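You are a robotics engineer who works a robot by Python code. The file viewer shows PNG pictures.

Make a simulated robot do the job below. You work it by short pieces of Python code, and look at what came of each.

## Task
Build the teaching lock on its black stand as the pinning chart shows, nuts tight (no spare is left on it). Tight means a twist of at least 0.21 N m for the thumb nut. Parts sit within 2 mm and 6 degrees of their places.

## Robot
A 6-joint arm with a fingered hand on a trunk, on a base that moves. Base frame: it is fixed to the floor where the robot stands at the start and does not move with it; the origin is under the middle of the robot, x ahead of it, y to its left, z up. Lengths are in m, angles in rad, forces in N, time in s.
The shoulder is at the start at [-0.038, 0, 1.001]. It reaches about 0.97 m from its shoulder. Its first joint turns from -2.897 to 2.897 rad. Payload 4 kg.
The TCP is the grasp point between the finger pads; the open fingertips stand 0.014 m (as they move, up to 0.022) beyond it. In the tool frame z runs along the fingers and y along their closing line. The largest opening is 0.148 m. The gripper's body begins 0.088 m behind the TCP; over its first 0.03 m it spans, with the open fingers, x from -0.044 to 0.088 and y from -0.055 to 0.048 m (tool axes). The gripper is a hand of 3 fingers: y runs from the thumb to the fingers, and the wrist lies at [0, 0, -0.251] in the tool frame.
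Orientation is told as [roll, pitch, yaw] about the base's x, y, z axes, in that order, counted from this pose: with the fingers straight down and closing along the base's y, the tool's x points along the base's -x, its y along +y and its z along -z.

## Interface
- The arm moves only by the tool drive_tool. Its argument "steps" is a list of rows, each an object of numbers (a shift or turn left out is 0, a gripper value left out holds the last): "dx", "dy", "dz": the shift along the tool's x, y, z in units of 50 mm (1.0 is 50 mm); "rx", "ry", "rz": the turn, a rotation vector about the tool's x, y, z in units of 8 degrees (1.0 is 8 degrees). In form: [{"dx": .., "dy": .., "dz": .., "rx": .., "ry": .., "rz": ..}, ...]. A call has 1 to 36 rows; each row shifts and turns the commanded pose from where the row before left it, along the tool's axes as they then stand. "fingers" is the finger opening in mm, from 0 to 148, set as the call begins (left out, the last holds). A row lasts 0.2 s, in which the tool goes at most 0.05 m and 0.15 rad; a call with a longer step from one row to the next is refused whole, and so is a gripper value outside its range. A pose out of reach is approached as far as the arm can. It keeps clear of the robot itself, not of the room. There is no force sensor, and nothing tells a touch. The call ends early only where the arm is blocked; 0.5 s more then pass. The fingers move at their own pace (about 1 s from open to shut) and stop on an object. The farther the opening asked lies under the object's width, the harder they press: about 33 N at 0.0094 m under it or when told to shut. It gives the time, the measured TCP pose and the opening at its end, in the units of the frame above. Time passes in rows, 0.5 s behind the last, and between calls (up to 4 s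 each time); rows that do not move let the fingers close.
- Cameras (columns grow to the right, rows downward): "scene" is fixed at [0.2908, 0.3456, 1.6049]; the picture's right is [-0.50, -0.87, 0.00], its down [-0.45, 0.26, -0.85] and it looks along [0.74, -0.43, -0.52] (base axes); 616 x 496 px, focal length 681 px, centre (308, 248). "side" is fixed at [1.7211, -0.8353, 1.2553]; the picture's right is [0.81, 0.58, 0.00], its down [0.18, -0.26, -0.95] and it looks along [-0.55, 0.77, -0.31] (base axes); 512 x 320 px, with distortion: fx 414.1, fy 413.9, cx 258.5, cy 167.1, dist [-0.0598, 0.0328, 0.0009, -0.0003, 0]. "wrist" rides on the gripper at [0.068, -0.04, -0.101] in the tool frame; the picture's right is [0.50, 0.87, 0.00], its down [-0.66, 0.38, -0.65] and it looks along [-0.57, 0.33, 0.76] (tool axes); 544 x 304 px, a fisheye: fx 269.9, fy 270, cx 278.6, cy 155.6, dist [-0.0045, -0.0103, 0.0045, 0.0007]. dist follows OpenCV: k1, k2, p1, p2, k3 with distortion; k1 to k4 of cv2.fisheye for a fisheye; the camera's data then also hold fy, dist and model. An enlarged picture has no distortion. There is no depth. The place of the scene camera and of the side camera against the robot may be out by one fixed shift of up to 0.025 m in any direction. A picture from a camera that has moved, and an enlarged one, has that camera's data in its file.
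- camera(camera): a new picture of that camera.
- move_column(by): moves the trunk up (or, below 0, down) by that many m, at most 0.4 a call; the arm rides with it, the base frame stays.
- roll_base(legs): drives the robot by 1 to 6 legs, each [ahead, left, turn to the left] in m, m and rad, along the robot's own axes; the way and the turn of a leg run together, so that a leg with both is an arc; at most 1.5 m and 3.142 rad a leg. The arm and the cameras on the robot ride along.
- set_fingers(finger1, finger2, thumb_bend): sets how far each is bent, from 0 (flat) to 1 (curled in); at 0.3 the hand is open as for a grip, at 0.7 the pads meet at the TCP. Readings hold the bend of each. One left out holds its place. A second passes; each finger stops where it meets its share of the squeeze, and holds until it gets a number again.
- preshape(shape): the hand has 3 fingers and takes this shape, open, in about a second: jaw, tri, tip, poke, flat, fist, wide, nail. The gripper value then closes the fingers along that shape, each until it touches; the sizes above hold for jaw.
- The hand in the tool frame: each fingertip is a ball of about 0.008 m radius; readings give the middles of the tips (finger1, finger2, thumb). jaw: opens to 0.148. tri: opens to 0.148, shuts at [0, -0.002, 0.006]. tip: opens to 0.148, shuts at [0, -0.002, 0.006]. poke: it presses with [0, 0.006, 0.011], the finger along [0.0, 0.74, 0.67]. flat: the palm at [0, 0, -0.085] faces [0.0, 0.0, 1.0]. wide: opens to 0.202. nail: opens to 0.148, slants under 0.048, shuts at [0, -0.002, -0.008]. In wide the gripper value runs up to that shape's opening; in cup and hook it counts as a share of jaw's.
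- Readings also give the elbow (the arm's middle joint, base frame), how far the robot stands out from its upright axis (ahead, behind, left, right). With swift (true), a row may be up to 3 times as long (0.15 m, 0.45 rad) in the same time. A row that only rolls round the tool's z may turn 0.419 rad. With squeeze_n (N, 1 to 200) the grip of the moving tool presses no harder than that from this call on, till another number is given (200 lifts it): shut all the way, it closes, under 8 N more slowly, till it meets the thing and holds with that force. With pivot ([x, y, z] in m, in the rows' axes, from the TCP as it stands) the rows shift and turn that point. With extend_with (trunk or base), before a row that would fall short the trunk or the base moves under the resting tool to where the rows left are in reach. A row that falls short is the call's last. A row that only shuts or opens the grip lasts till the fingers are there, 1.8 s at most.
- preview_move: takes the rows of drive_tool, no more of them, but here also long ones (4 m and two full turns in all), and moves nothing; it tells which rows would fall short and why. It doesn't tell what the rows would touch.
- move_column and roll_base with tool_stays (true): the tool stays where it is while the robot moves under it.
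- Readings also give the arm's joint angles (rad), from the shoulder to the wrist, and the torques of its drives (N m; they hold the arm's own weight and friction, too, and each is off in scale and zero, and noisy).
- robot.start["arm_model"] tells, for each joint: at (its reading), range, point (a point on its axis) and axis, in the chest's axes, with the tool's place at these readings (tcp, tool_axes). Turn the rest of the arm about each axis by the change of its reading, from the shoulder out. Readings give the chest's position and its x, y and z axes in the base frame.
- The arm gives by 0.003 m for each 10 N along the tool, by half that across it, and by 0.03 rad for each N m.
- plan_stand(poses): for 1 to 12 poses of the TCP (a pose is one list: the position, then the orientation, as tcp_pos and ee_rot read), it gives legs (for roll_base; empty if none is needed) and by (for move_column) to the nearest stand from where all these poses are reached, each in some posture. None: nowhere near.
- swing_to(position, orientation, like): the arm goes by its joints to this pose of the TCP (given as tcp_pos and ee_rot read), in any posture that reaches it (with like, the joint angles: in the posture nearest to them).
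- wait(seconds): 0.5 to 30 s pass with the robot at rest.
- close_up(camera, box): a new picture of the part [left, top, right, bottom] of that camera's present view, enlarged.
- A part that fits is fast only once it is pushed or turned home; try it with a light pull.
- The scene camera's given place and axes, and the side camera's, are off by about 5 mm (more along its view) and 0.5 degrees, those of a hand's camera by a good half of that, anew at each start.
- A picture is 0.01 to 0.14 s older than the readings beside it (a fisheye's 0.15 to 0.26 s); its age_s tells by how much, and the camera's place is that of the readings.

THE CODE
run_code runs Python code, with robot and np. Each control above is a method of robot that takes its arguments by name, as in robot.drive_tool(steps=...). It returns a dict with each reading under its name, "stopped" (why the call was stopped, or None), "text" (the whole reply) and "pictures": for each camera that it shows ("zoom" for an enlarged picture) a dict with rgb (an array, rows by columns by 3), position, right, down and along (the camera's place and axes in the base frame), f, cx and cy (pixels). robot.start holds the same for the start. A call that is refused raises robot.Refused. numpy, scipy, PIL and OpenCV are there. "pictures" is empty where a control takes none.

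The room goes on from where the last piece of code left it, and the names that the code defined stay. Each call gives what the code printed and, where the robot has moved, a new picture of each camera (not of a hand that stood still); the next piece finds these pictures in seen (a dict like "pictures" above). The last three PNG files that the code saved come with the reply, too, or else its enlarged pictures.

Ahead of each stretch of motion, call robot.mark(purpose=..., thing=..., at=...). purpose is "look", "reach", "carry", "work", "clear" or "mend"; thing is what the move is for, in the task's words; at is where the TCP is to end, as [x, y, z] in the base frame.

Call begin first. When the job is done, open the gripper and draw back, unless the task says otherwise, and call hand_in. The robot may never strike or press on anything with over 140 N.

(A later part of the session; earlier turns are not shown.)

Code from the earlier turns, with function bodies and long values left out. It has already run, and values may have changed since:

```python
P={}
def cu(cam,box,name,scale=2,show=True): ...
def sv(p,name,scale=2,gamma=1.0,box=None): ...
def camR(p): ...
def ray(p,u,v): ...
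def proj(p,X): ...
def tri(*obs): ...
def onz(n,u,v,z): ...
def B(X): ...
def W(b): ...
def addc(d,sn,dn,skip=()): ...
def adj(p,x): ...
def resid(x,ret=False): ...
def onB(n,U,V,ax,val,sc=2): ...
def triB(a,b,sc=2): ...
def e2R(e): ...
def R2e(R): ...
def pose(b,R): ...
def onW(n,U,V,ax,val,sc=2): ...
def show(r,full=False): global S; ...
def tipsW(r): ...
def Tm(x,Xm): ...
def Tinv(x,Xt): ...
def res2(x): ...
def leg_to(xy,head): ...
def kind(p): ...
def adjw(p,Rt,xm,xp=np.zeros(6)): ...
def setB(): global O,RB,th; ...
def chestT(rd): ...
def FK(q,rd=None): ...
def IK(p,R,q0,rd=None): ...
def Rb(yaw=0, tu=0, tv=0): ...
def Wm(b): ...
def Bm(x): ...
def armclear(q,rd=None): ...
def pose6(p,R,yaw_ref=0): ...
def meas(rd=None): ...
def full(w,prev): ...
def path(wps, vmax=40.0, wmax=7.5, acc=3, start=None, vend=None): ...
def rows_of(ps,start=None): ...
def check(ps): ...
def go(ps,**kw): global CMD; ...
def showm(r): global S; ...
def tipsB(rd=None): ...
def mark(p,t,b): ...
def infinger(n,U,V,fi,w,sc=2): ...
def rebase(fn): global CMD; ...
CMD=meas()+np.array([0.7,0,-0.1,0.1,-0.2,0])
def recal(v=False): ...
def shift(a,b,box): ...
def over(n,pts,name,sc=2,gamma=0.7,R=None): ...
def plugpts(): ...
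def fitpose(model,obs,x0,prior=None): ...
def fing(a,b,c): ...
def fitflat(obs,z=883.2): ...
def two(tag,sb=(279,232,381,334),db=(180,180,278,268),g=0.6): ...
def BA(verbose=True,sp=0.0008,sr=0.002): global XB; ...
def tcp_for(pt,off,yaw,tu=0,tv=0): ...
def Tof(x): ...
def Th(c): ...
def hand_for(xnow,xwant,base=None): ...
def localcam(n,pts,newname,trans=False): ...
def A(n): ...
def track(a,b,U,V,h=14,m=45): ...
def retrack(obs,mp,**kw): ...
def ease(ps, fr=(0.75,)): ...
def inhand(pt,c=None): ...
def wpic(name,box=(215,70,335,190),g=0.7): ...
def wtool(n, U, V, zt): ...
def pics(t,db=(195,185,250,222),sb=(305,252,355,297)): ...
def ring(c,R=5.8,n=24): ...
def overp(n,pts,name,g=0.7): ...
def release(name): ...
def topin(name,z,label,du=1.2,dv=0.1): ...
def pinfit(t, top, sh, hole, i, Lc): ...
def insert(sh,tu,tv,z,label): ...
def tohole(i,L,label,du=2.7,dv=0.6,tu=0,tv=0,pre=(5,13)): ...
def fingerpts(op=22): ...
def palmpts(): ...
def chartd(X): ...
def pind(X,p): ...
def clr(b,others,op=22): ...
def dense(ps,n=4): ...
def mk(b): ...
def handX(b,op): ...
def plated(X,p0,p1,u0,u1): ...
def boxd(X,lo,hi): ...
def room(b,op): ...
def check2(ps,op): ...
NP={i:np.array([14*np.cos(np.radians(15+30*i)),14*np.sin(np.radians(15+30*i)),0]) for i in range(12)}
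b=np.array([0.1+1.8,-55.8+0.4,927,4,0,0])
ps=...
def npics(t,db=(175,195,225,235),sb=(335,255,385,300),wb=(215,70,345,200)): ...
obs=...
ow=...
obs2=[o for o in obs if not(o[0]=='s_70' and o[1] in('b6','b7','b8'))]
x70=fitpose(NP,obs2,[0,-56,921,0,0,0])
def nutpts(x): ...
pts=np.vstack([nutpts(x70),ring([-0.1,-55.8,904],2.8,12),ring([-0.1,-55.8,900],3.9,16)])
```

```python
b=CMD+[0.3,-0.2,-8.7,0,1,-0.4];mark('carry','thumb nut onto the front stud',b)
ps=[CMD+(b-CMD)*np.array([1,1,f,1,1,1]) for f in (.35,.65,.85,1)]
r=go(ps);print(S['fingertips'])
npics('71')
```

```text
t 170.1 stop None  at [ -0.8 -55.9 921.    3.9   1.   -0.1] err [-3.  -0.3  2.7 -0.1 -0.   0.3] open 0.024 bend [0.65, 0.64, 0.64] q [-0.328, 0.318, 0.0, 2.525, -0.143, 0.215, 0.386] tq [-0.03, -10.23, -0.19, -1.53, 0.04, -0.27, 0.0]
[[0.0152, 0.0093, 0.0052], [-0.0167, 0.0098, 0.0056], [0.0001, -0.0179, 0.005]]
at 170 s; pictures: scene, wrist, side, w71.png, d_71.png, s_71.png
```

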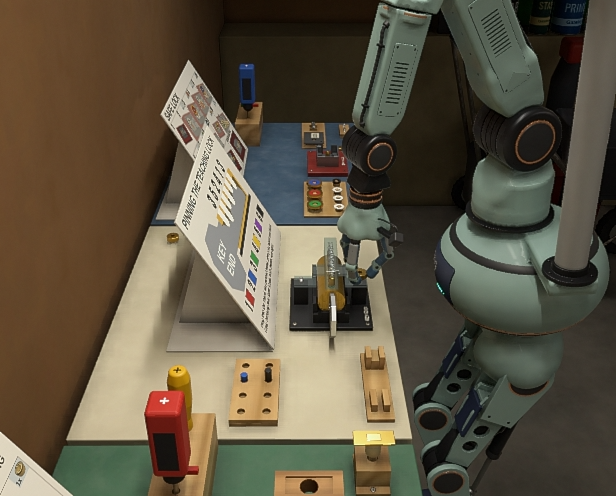

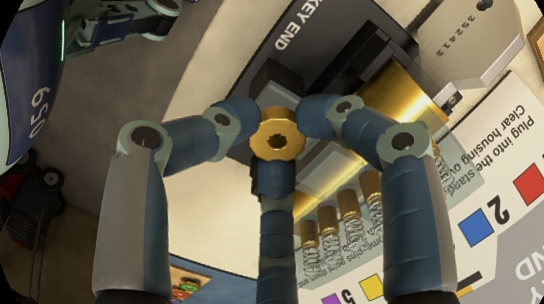

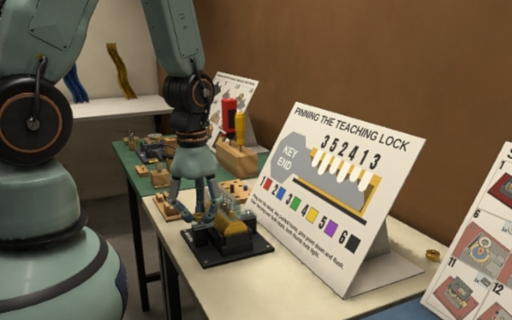

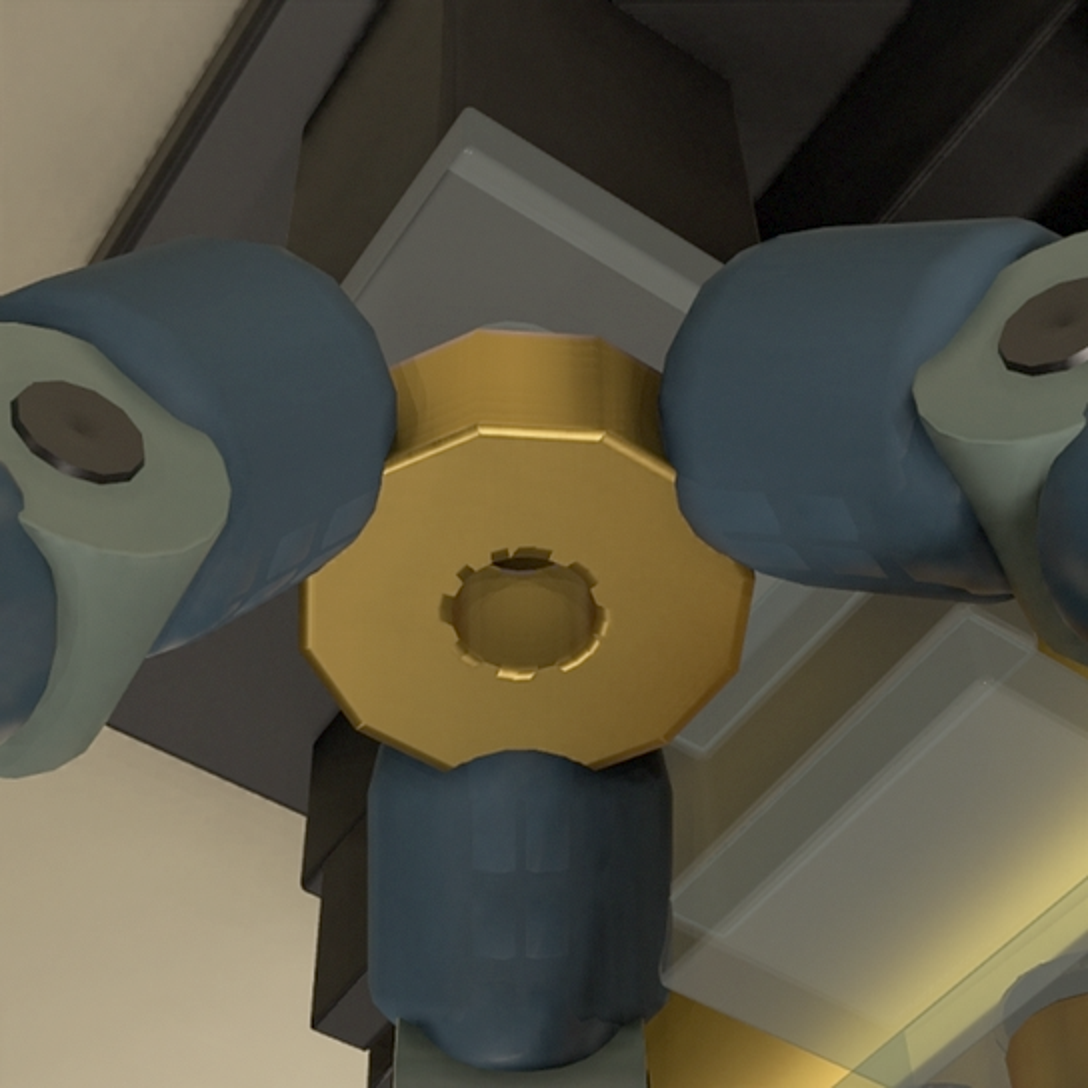

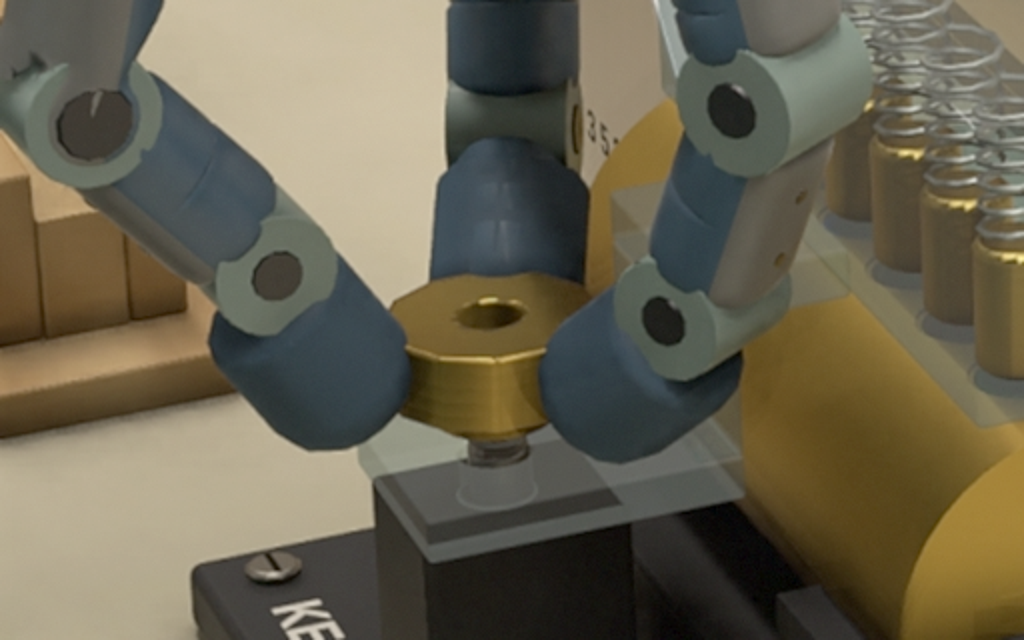

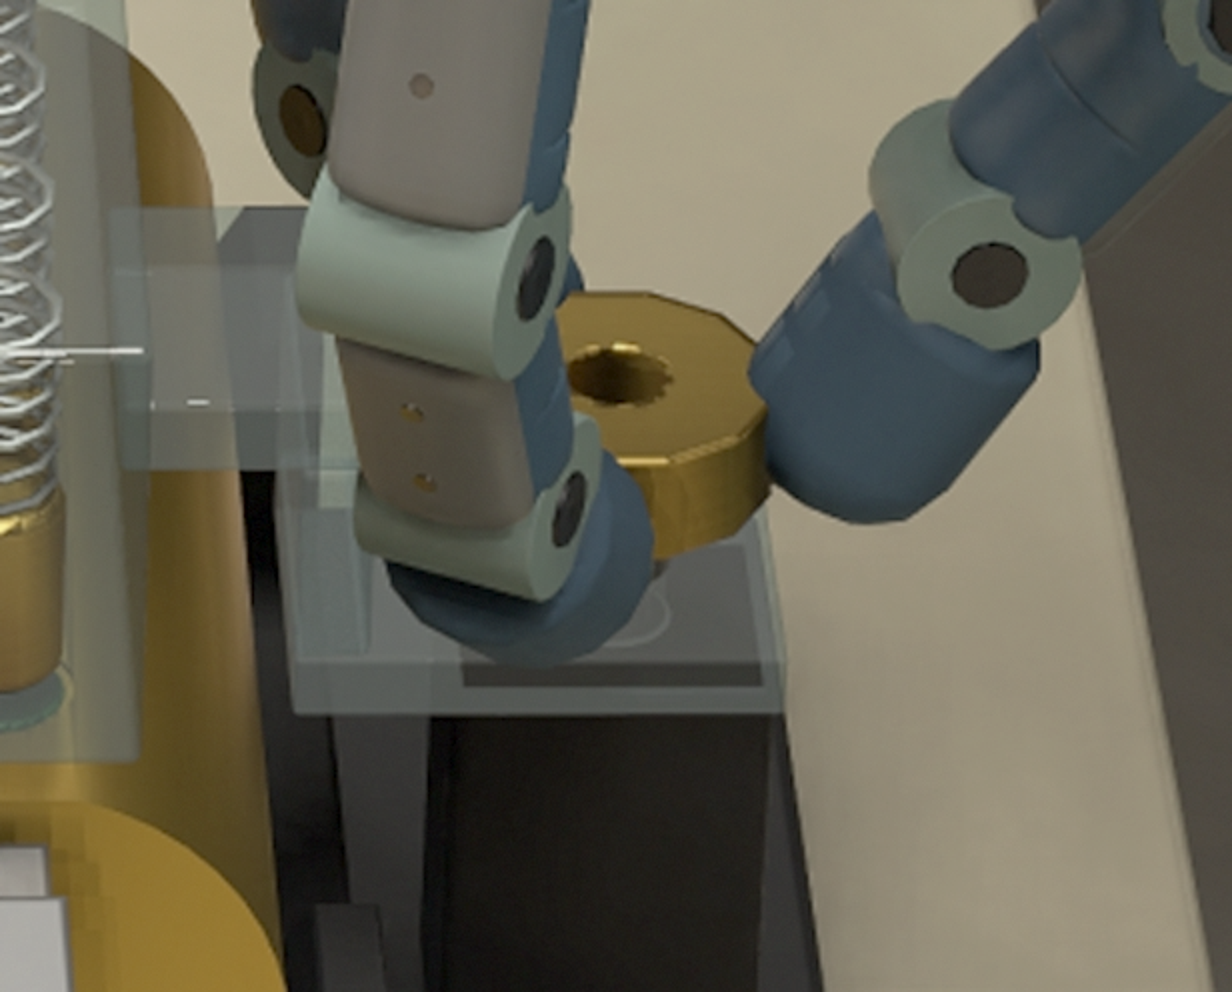

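```python
print(triB(('d_71',490,313),('s_71',618,375)))
print(triB(('d_n1',523,288),('s_n1',607,421)))
```

```text
(array([ -0.3, -55.9, 916.2]), np.float64(0.08))
(array([248.9, 346.4, 852. ]), np.float64(0.25))
at 170 s; pictures: none, as the robot has not moved
```

```python
b=CMD+[0,0,0,-11,0,0];mark('work','thumb nut on the front stud',b)
r=go([CMD+(b-CMD)*f for f in (.4,.8,1)]);print(S['fingertips'])
cu('side',[175,195,225,235],'d_72',show=False);cu('scene',[335,255,385,300],'s_72',show=False);sv(P['s_72'],'s_72',2,0.7)
b=CMD+[0,0,4,0,0,0]
r=go([CMD+(b-CMD)*f for f in (.5,.9,1)]);print(S['fingertips'])
cu('side',[175,195,225,235],'d_73',show=False);sv(P['d_73'],'d_73',2,0.7);cu('scene',[335,255,385,300],'s_73',show=False);sv(P['s_73'],'s_73',2,0.7)
```

```text
t 171.0 stop None  at [ -0.8 -55.8 920.9  -6.8   1.   -0.4] err [-3.  -0.2  2.6  0.2  0.  -0. ] open 0.0243 bend [0.65, 0.64, 0.64] q [-0.333, 0.319, 0.0, 2.525, -0.175, 0.216, 0.607] tq [-0.2, -9.53, -0.28, -1.5, -0.09, 0.0, 0.11]
[[0.0158, 0.0088, 0.0049], [-0.0167, 0.0098, 0.0056], [0.0001, -0.0179, 0.005]]
t 171.8 stop None  at [  0.4 -55.3 920.5  -6.8   1.   -0.6] err [-1.8  0.3 -1.8  0.2 -0.  -0.2] open 0.0249 bend [0.65, 0.64, 0.63] q [-0.333, 0.316, 0.0, 2.525, -0.169, 0.222, 0.602] tq [0.1, -12.32, -0.12, -1.89, -0.02, -0.06, 0.04]
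[[0.0158, 0.0088, 0.0049], [-0.0167, 0.0098, 0.0056], [0.0001, -0.0179, 0.005]]
at 172 s; pictures: scene, wrist, side, s_72.png, d_73.png, s_73.png
```

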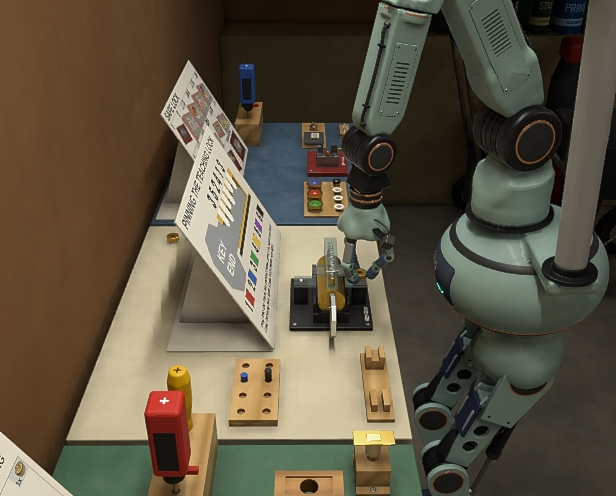

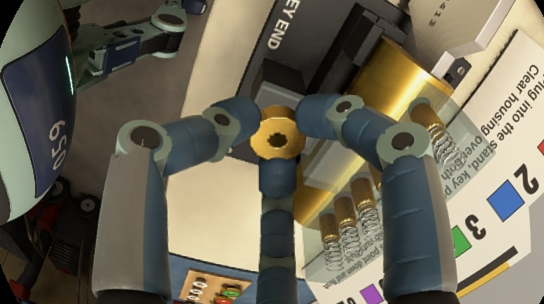

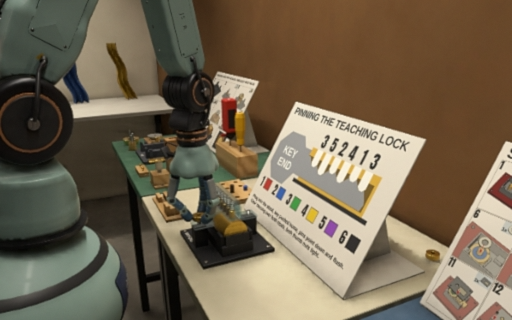

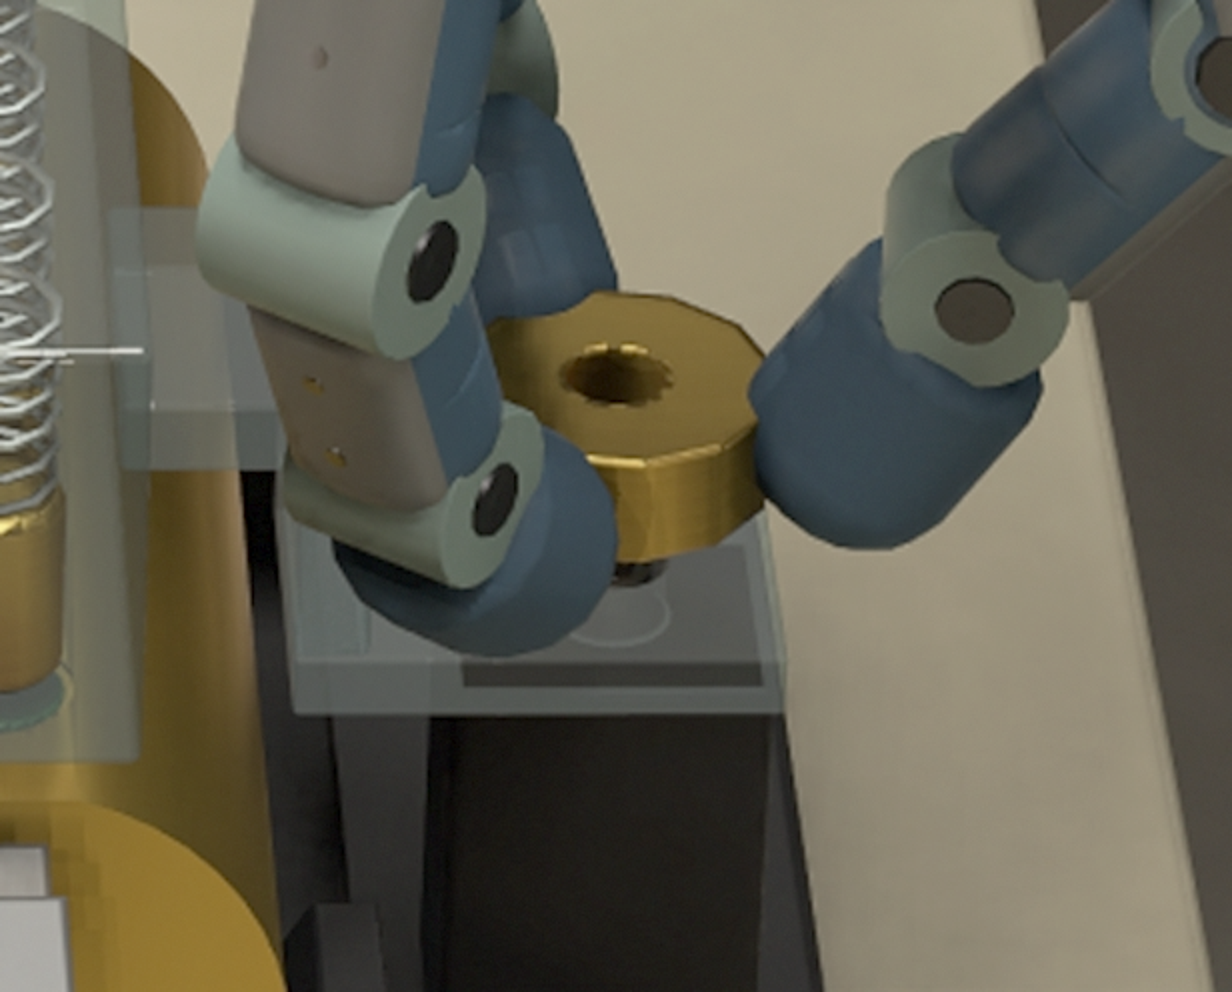

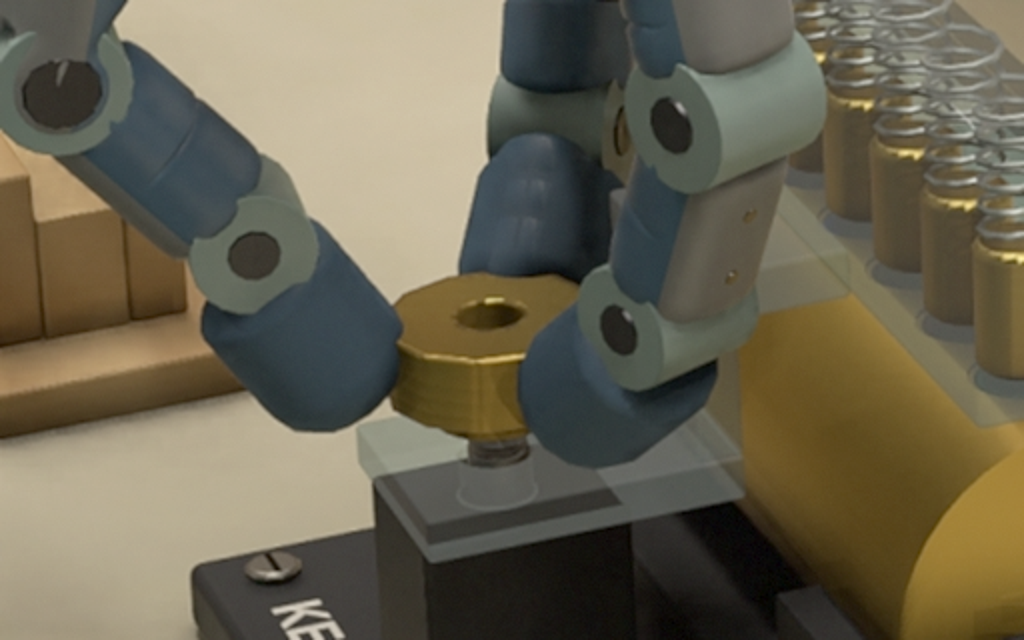

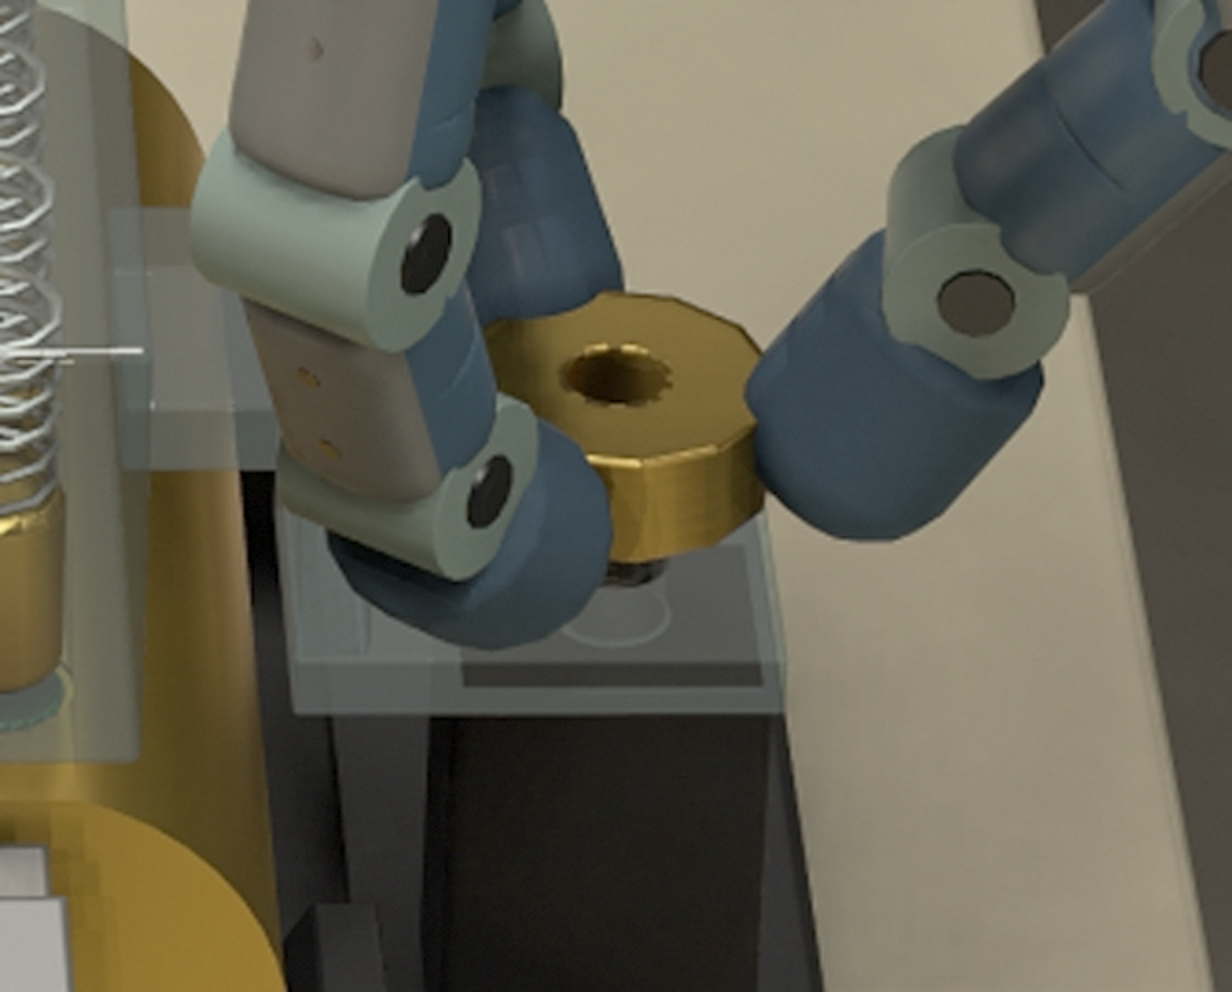

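```python
b=CMD+[0,0,2,0,0,0]
r=go([b,b]);print(S['fingertips'])
cu('side',[175,195,225,235],'d_74',show=False);sv(P['d_74'],'d_74',2,0.7);cu('scene',[335,255,385,300],'s_74',show=False);sv(P['s_74'],'s_74',2,0.7)
```

```text
t 172.3 stop None  at [  0.6 -56.4 920.6  -6.8   0.9  -0.6] err [-1.6 -0.8 -3.7  0.2 -0.1 -0.2] open 0.0243 bend [0.65, 0.64, 0.63] q [-0.333, 0.314, 0.0, 2.524, -0.166, 0.223, 0.599] tq [0.09, -13.54, 0.04, -2.73, 0.0, -0.04, -0.01]
[[0.0158, 0.0088, 0.0049], [-0.0167, 0.0098, 0.0056], [0.0001, -0.0179, 0.005]]
at 172 s; pictures: scene, wrist, side, d_74.png, s_74.png
```

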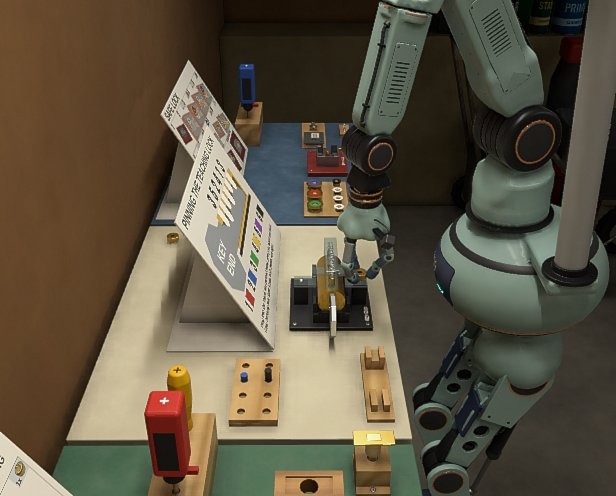

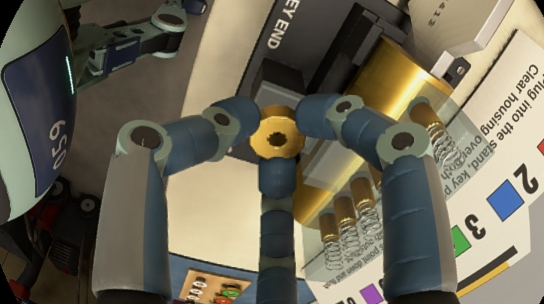

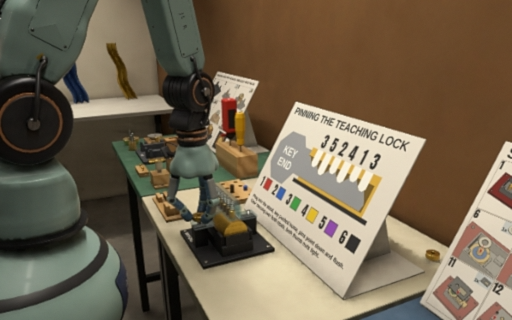

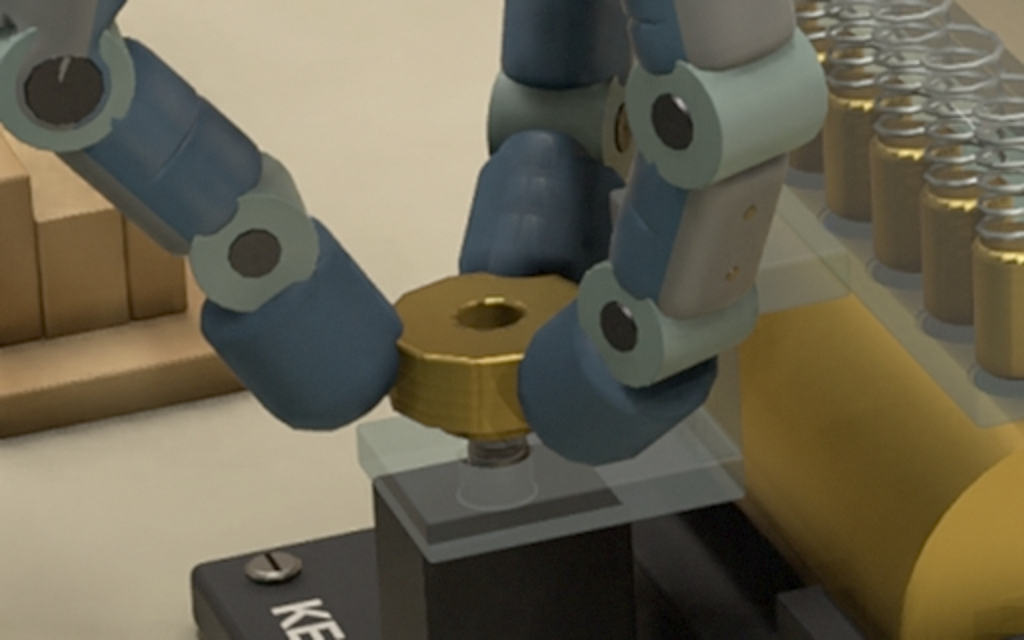

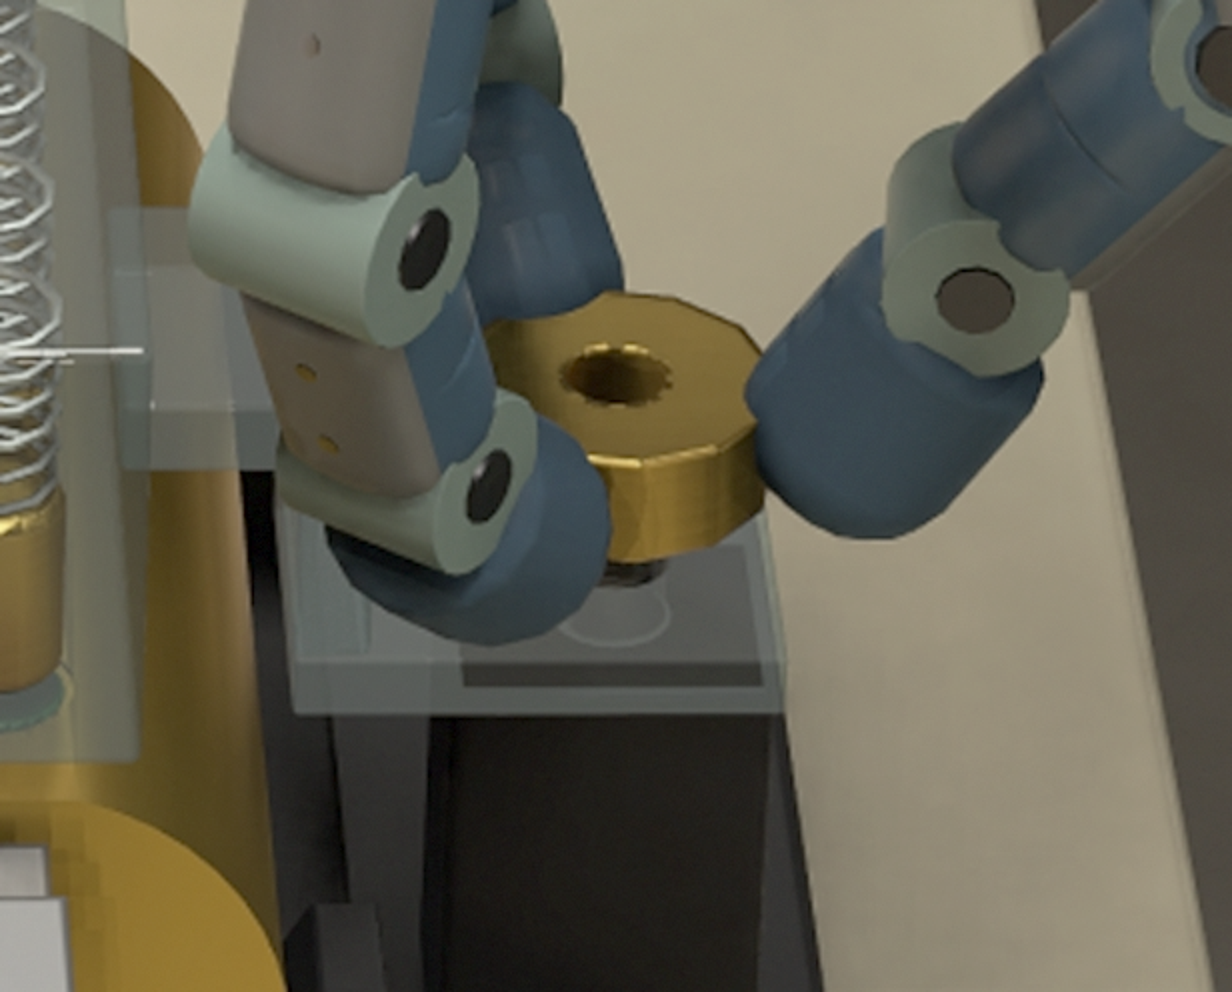

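```python
SF=np.array([-0.1,-55.8]);SR=np.array([-0.1,56.0])
def crankpose(st,ang,ztop,yaw,fa,rc=9.0,rp=26.5,tu=0,press=2.2,d=(2.2,0.2)):
    off=[rp*np.cos(np.radians(fa)),rp*np.sin(np.radians(fa)),16.8]
    pt=[st[0]+rc*np.cos(np.radians(ang)),st[1]+rc*np.sin(np.radians(ang)),ztop-press]
    b=tcp_for(pt,off,yaw,tu,0);b[:2]+=d;return b
a0=30
st=crankpose(SF,a0,916.1,0,150,tu=-2)
c=CMD.copy()
pre=[c+[0,-0.7,-2,0,0,0],c+[0,-1.5,-1,0,0,0],c+[0,-1.8,6,1,0,0],np.array([c[0]-3,c[1]-3.5,935.5,-3,0,0]),np.r_[(st[:2]*0.85+c[:2]*0.15),936.5,0,-1.7,0],st+[0,0,3.5,0,0,0],st]
orb=[crankpose(SF,a0-30*i,916.1-1.0*i/12,0,150,tu=-2,rc=9.3) for i in range(1,25)]
check2(pre+orb[:12],31)
```

```text
[  2.2 -56.3 922.3  -7.    1.   -0.4] [-0.33  0.31  2.53 -0.17  0.22  0.6 ]  321 {'chart': 148.0, 'brace': 250.2, 'wall': 435.9, 'body': 2.6, 'strap': -1.6}
[  2.2 -57.1 923.3  -7.    1.   -0.4] [-0.33  0.3   2.54 -0.17  0.22  0.6 ]  322 {'chart': 149.2, 'brace': 251.0, 'wall': 436.7, 'body': 3.7, 'strap': -1.0}
[  2.2 -57.4 930.3  -6.    1.   -0.4] [-0.33  0.28  2.54 -0.15  0.24  0.57]  324 {'chart': 153.2, 'brace': 251.8, 'wall': 437.1, 'body': 7.5, 'strap': 0.3}
[ -0.8 -59.1 935.5  -3.    0.    0. ] [-0.33  0.27  2.53 -0.09  0.28  0.45]  323 {'chart': 158.3, 'brace': 252.2, 'wall': 437.2, 'body': 12.5, 'strap': 5.6}
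[-10.8 -62.5 936.5   0.   -1.7   0. ] [-0.36  0.27  2.5  -0.05  0.32  0.39]  319 {'chart': 162.8, 'brace': 252.8, 'wall': 437.1, 'body': 16.9, 'strap': 8.7}
[-13.1 -63.8 934.7   0.   -2.    0. ] [-0.37  0.28  2.5  -0.05  0.32  0.4 ]  319 {'chart': 162.9, 'brace': 253.4, 'wall': 437.8, 'body': 17.1, 'strap': 9.4}
[-13.1 -63.8 931.2   0.   -2.    0. ] [-0.37  0.29  2.5  -0.05  0.31  0.4 ]  318 {'chart': 161.2, 'brace': 253.2, 'wall': 437.8, 'body': 15.7, 'strap': 8.5}
[-11.5 -68.3 931.1   0.   -2.    0. ] [-0.37  0.29  2.52 -0.05  0.3   0.4 ]  322 {'chart': 165.1, 'brace': 257.7, 'wall': 442.3, 'body': 19.7, 'strap': 12.7}
[-12.8 -72.9 931.    0.   -2.    0. ] [-0.38  0.28  2.53 -0.05  0.29  0.41]  327 {'chart': 169.2, 'brace': 262.3, 'wall': 446.9, 'body': 24.0, 'strap': 17.2}
[-16.2 -76.3 930.9   0.   -2.    0. ] [-0.39  0.28  2.53 -0.05  0.29  0.43]  330 {'chart': 172.2, 'brace': 265.7, 'wall': 450.3, 'body': 27.1, 'strap': 20.4}
[-20.8 -77.6 930.8   0.   -2.    0. ] [-0.41  0.28  2.53 -0.06  0.29  0.45]  331 {'chart': 173.3, 'brace': 266.9, 'wall': 451.6, 'body': 28.2, 'strap': 21.6}
[-25.5 -76.3 930.7   0.   -2.    0. ] [-0.42  0.29  2.52 -0.06  0.3   0.46]  330 {'chart': 172.1, 'brace': 265.7, 'wall': 450.3, 'body': 27.0, 'strap': 20.4}
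[-28.9 -72.9 930.7   0.   -2.    0. ] [-0.43  0.29  2.51 -0.06  0.3   0.47]  327 {'chart': 169.0, 'brace': 262.3, 'wall': 446.9, 'body': 23.8, 'strap': 17.1}
[-30.1 -68.3 930.6   0.   -2.    0. ] [-0.43  0.3   2.5  -0.05  0.31  0.46]  322 {'chart': 164.9, 'brace': 257.6, 'wall': 442.3, 'body': 19.5, 'strap': 12.6}
[-28.9 -63.6 930.5   0.   -2.    0. ] [-0.42  0.3   2.48 -0.05  0.32  0.45]  318 {'chart': 160.8, 'brace': 253.0, 'wall': 437.6, 'body': 15.3, 'strap': 8.1}
[-25.5 -60.2 930.4   0.   -2.    0. ] [-0.4   0.31  2.48 -0.05  0.32  0.43]  314 {'chart': 157.7, 'brace': 249.6, 'wall': 434.2, 'body': 12.1, 'strap': 4.9}
[-20.8 -59.  930.3   0.   -2.    0. ] [-0.39  0.31  2.48 -0.05  0.32  0.42]  313 {'chart': 156.6, 'brace': 248.3, 'wall': 433.0, 'body': 10.9, 'strap': 3.6}
[-16.2 -60.2 930.2   0.   -2.    0. ] [-0.37  0.3   2.49 -0.05  0.31  0.4 ]  314 {'chart': 157.7, 'brace': 249.6, 'wall': 434.2, 'body': 12.0, 'strap': 4.8}
[-12.8 -63.6 930.2   0.   -2.    0. ] [-0.37  0.3   2.5  -0.05  0.31  0.4 ]  318 {'chart': 160.6, 'brace': 253.0, 'wall': 437.6, 'body': 15.1, 'strap': 8.0}
at 172 s; pictures: none, as the robot has not moved
```

```python
mark('reach','top of the front thumb nut',st)
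r=go(pre,fingers=31);print(S['fingertips'])
npics('75',wb=(205,90,345,230))
```

```text
t 174.2 stop None  at [-14.1 -62.8 932.3  -0.   -1.8  -0.3] err [-1.   0.9  1.1 -0.   0.2 -0.3] open 0.0313 bend [0.62, 0.62, 0.62] q [-0.374, 0.29, 0.0, 2.496, -0.063, 0.321, 0.421] tq [-0.21, -8.56, -0.08, -1.35, 0.09, 0.05, 0.01]
[[0.0207, 0.0116, 0.0064], [-0.0196, 0.0121, 0.0049], [0.0001, -0.0238, 0.0063]]
at 174 s; pictures: scene, wrist, side, w75.png, d_75.png, s_75.png
```

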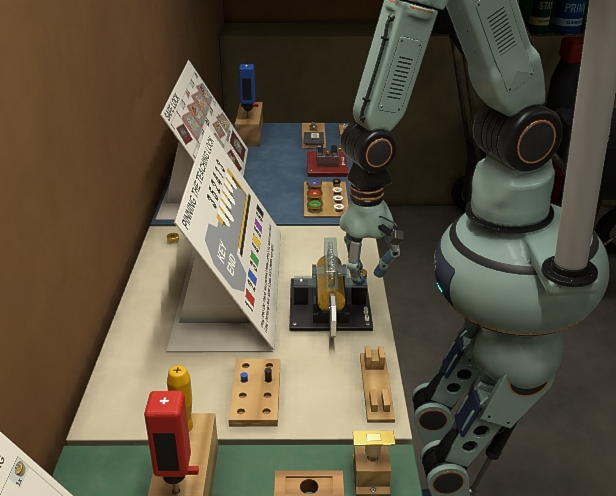

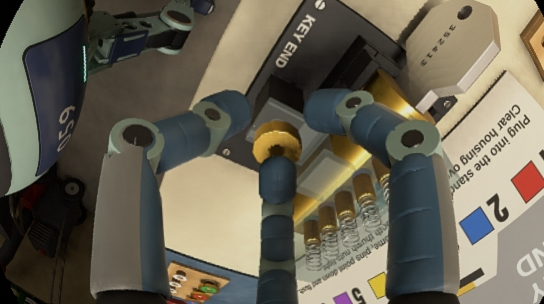

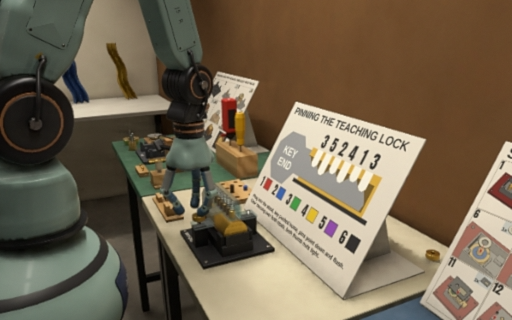

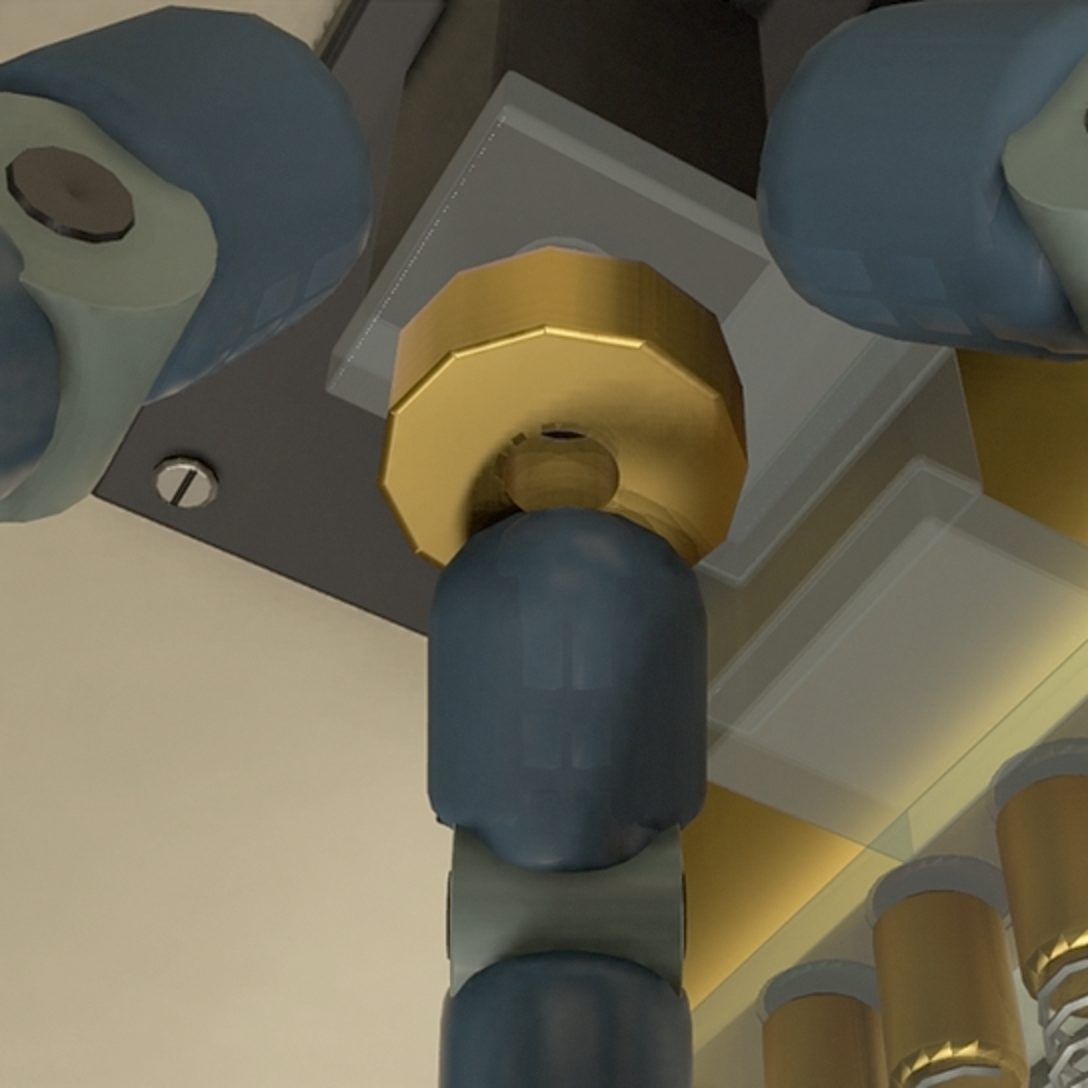

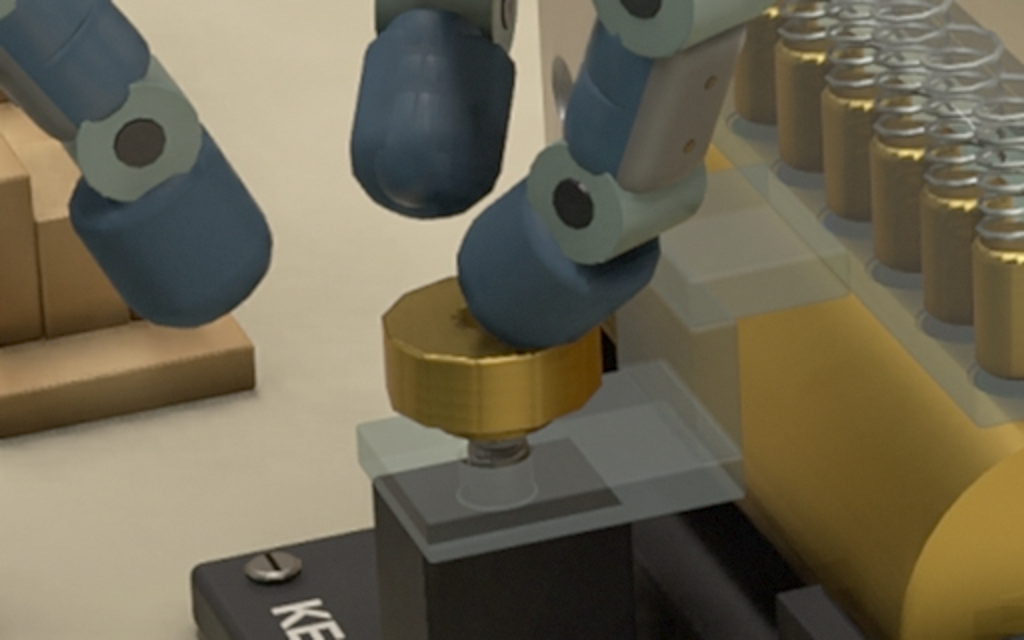

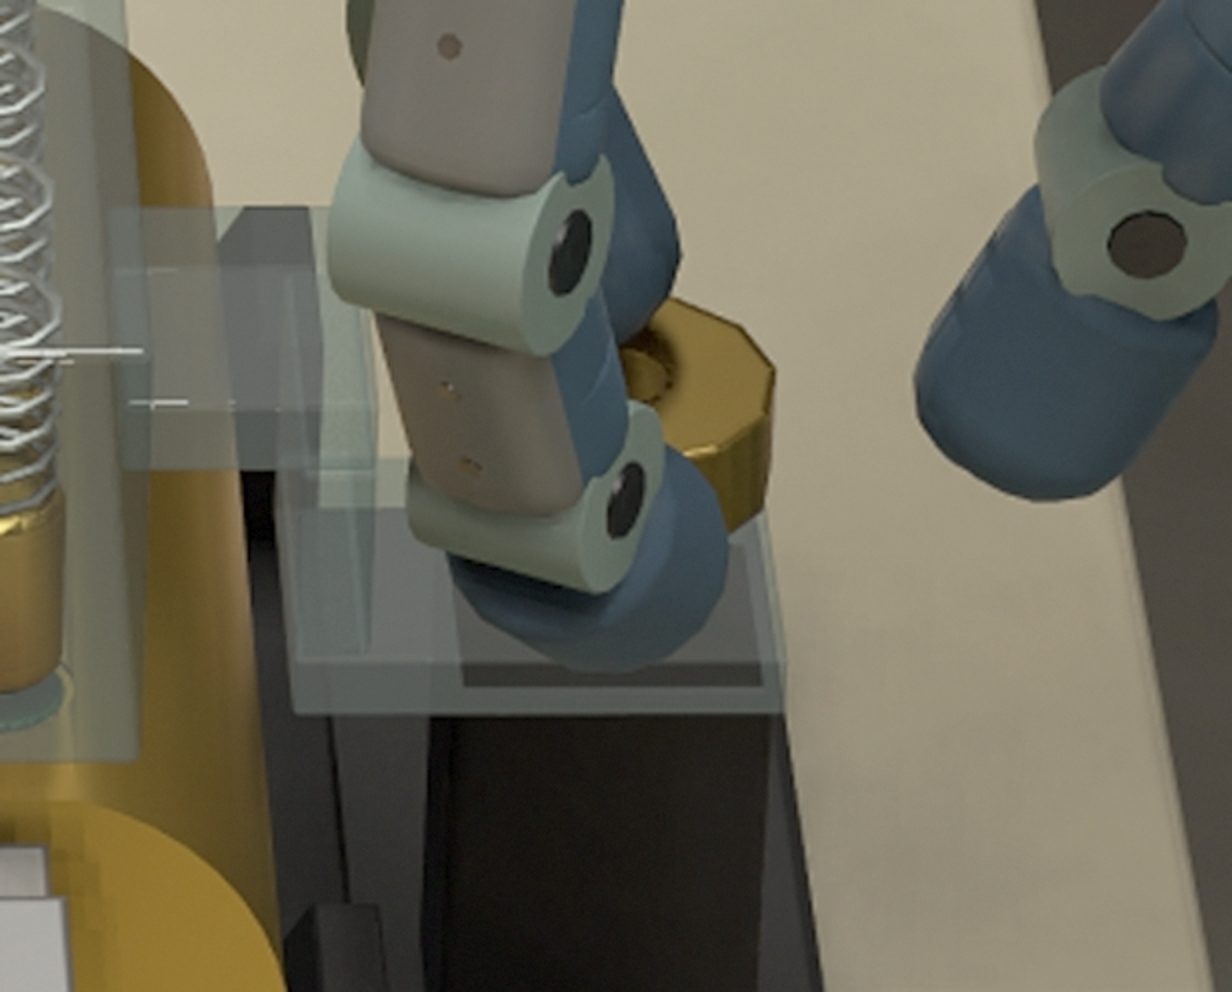

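```python
print(onB('d_75',545,338,2,916.1))
D=(1.4,-0.3)
orb=[crankpose(SF,a0-30*i,916.1-1.0*i/12,0,150,tu=-2,rc=9.3,d=D) for i in range(1,13)]
mark('work','front thumb nut',orb[-1])
r=go(orb);print(S['fingertips'])
npics('76',wb=(205,90,345,230))
```

```text
[  9.9 -51.8 916.1]
t 177.1 stop None  at [-13.9 -64.7 931.1  -0.2  -2.1  -0.3] err [-0.3 -0.6  0.9 -0.2 -0.1 -0.3] open 0.0294 bend [0.62, 0.66, 0.62] q [-0.375, 0.293, 0.0, 2.496, -0.063, 0.319, 0.424] tq [-1.0, -10.92, -0.1, -3.06, 0.13, -1.77, -0.11]
[[0.0207, 0.0116, 0.0064], [-0.015, 0.0078, 0.0035], [0.0001, -0.0238, 0.0063]]
at 177 s; pictures: scene, wrist, side, w76.png, d_76.png, s_76.png
```

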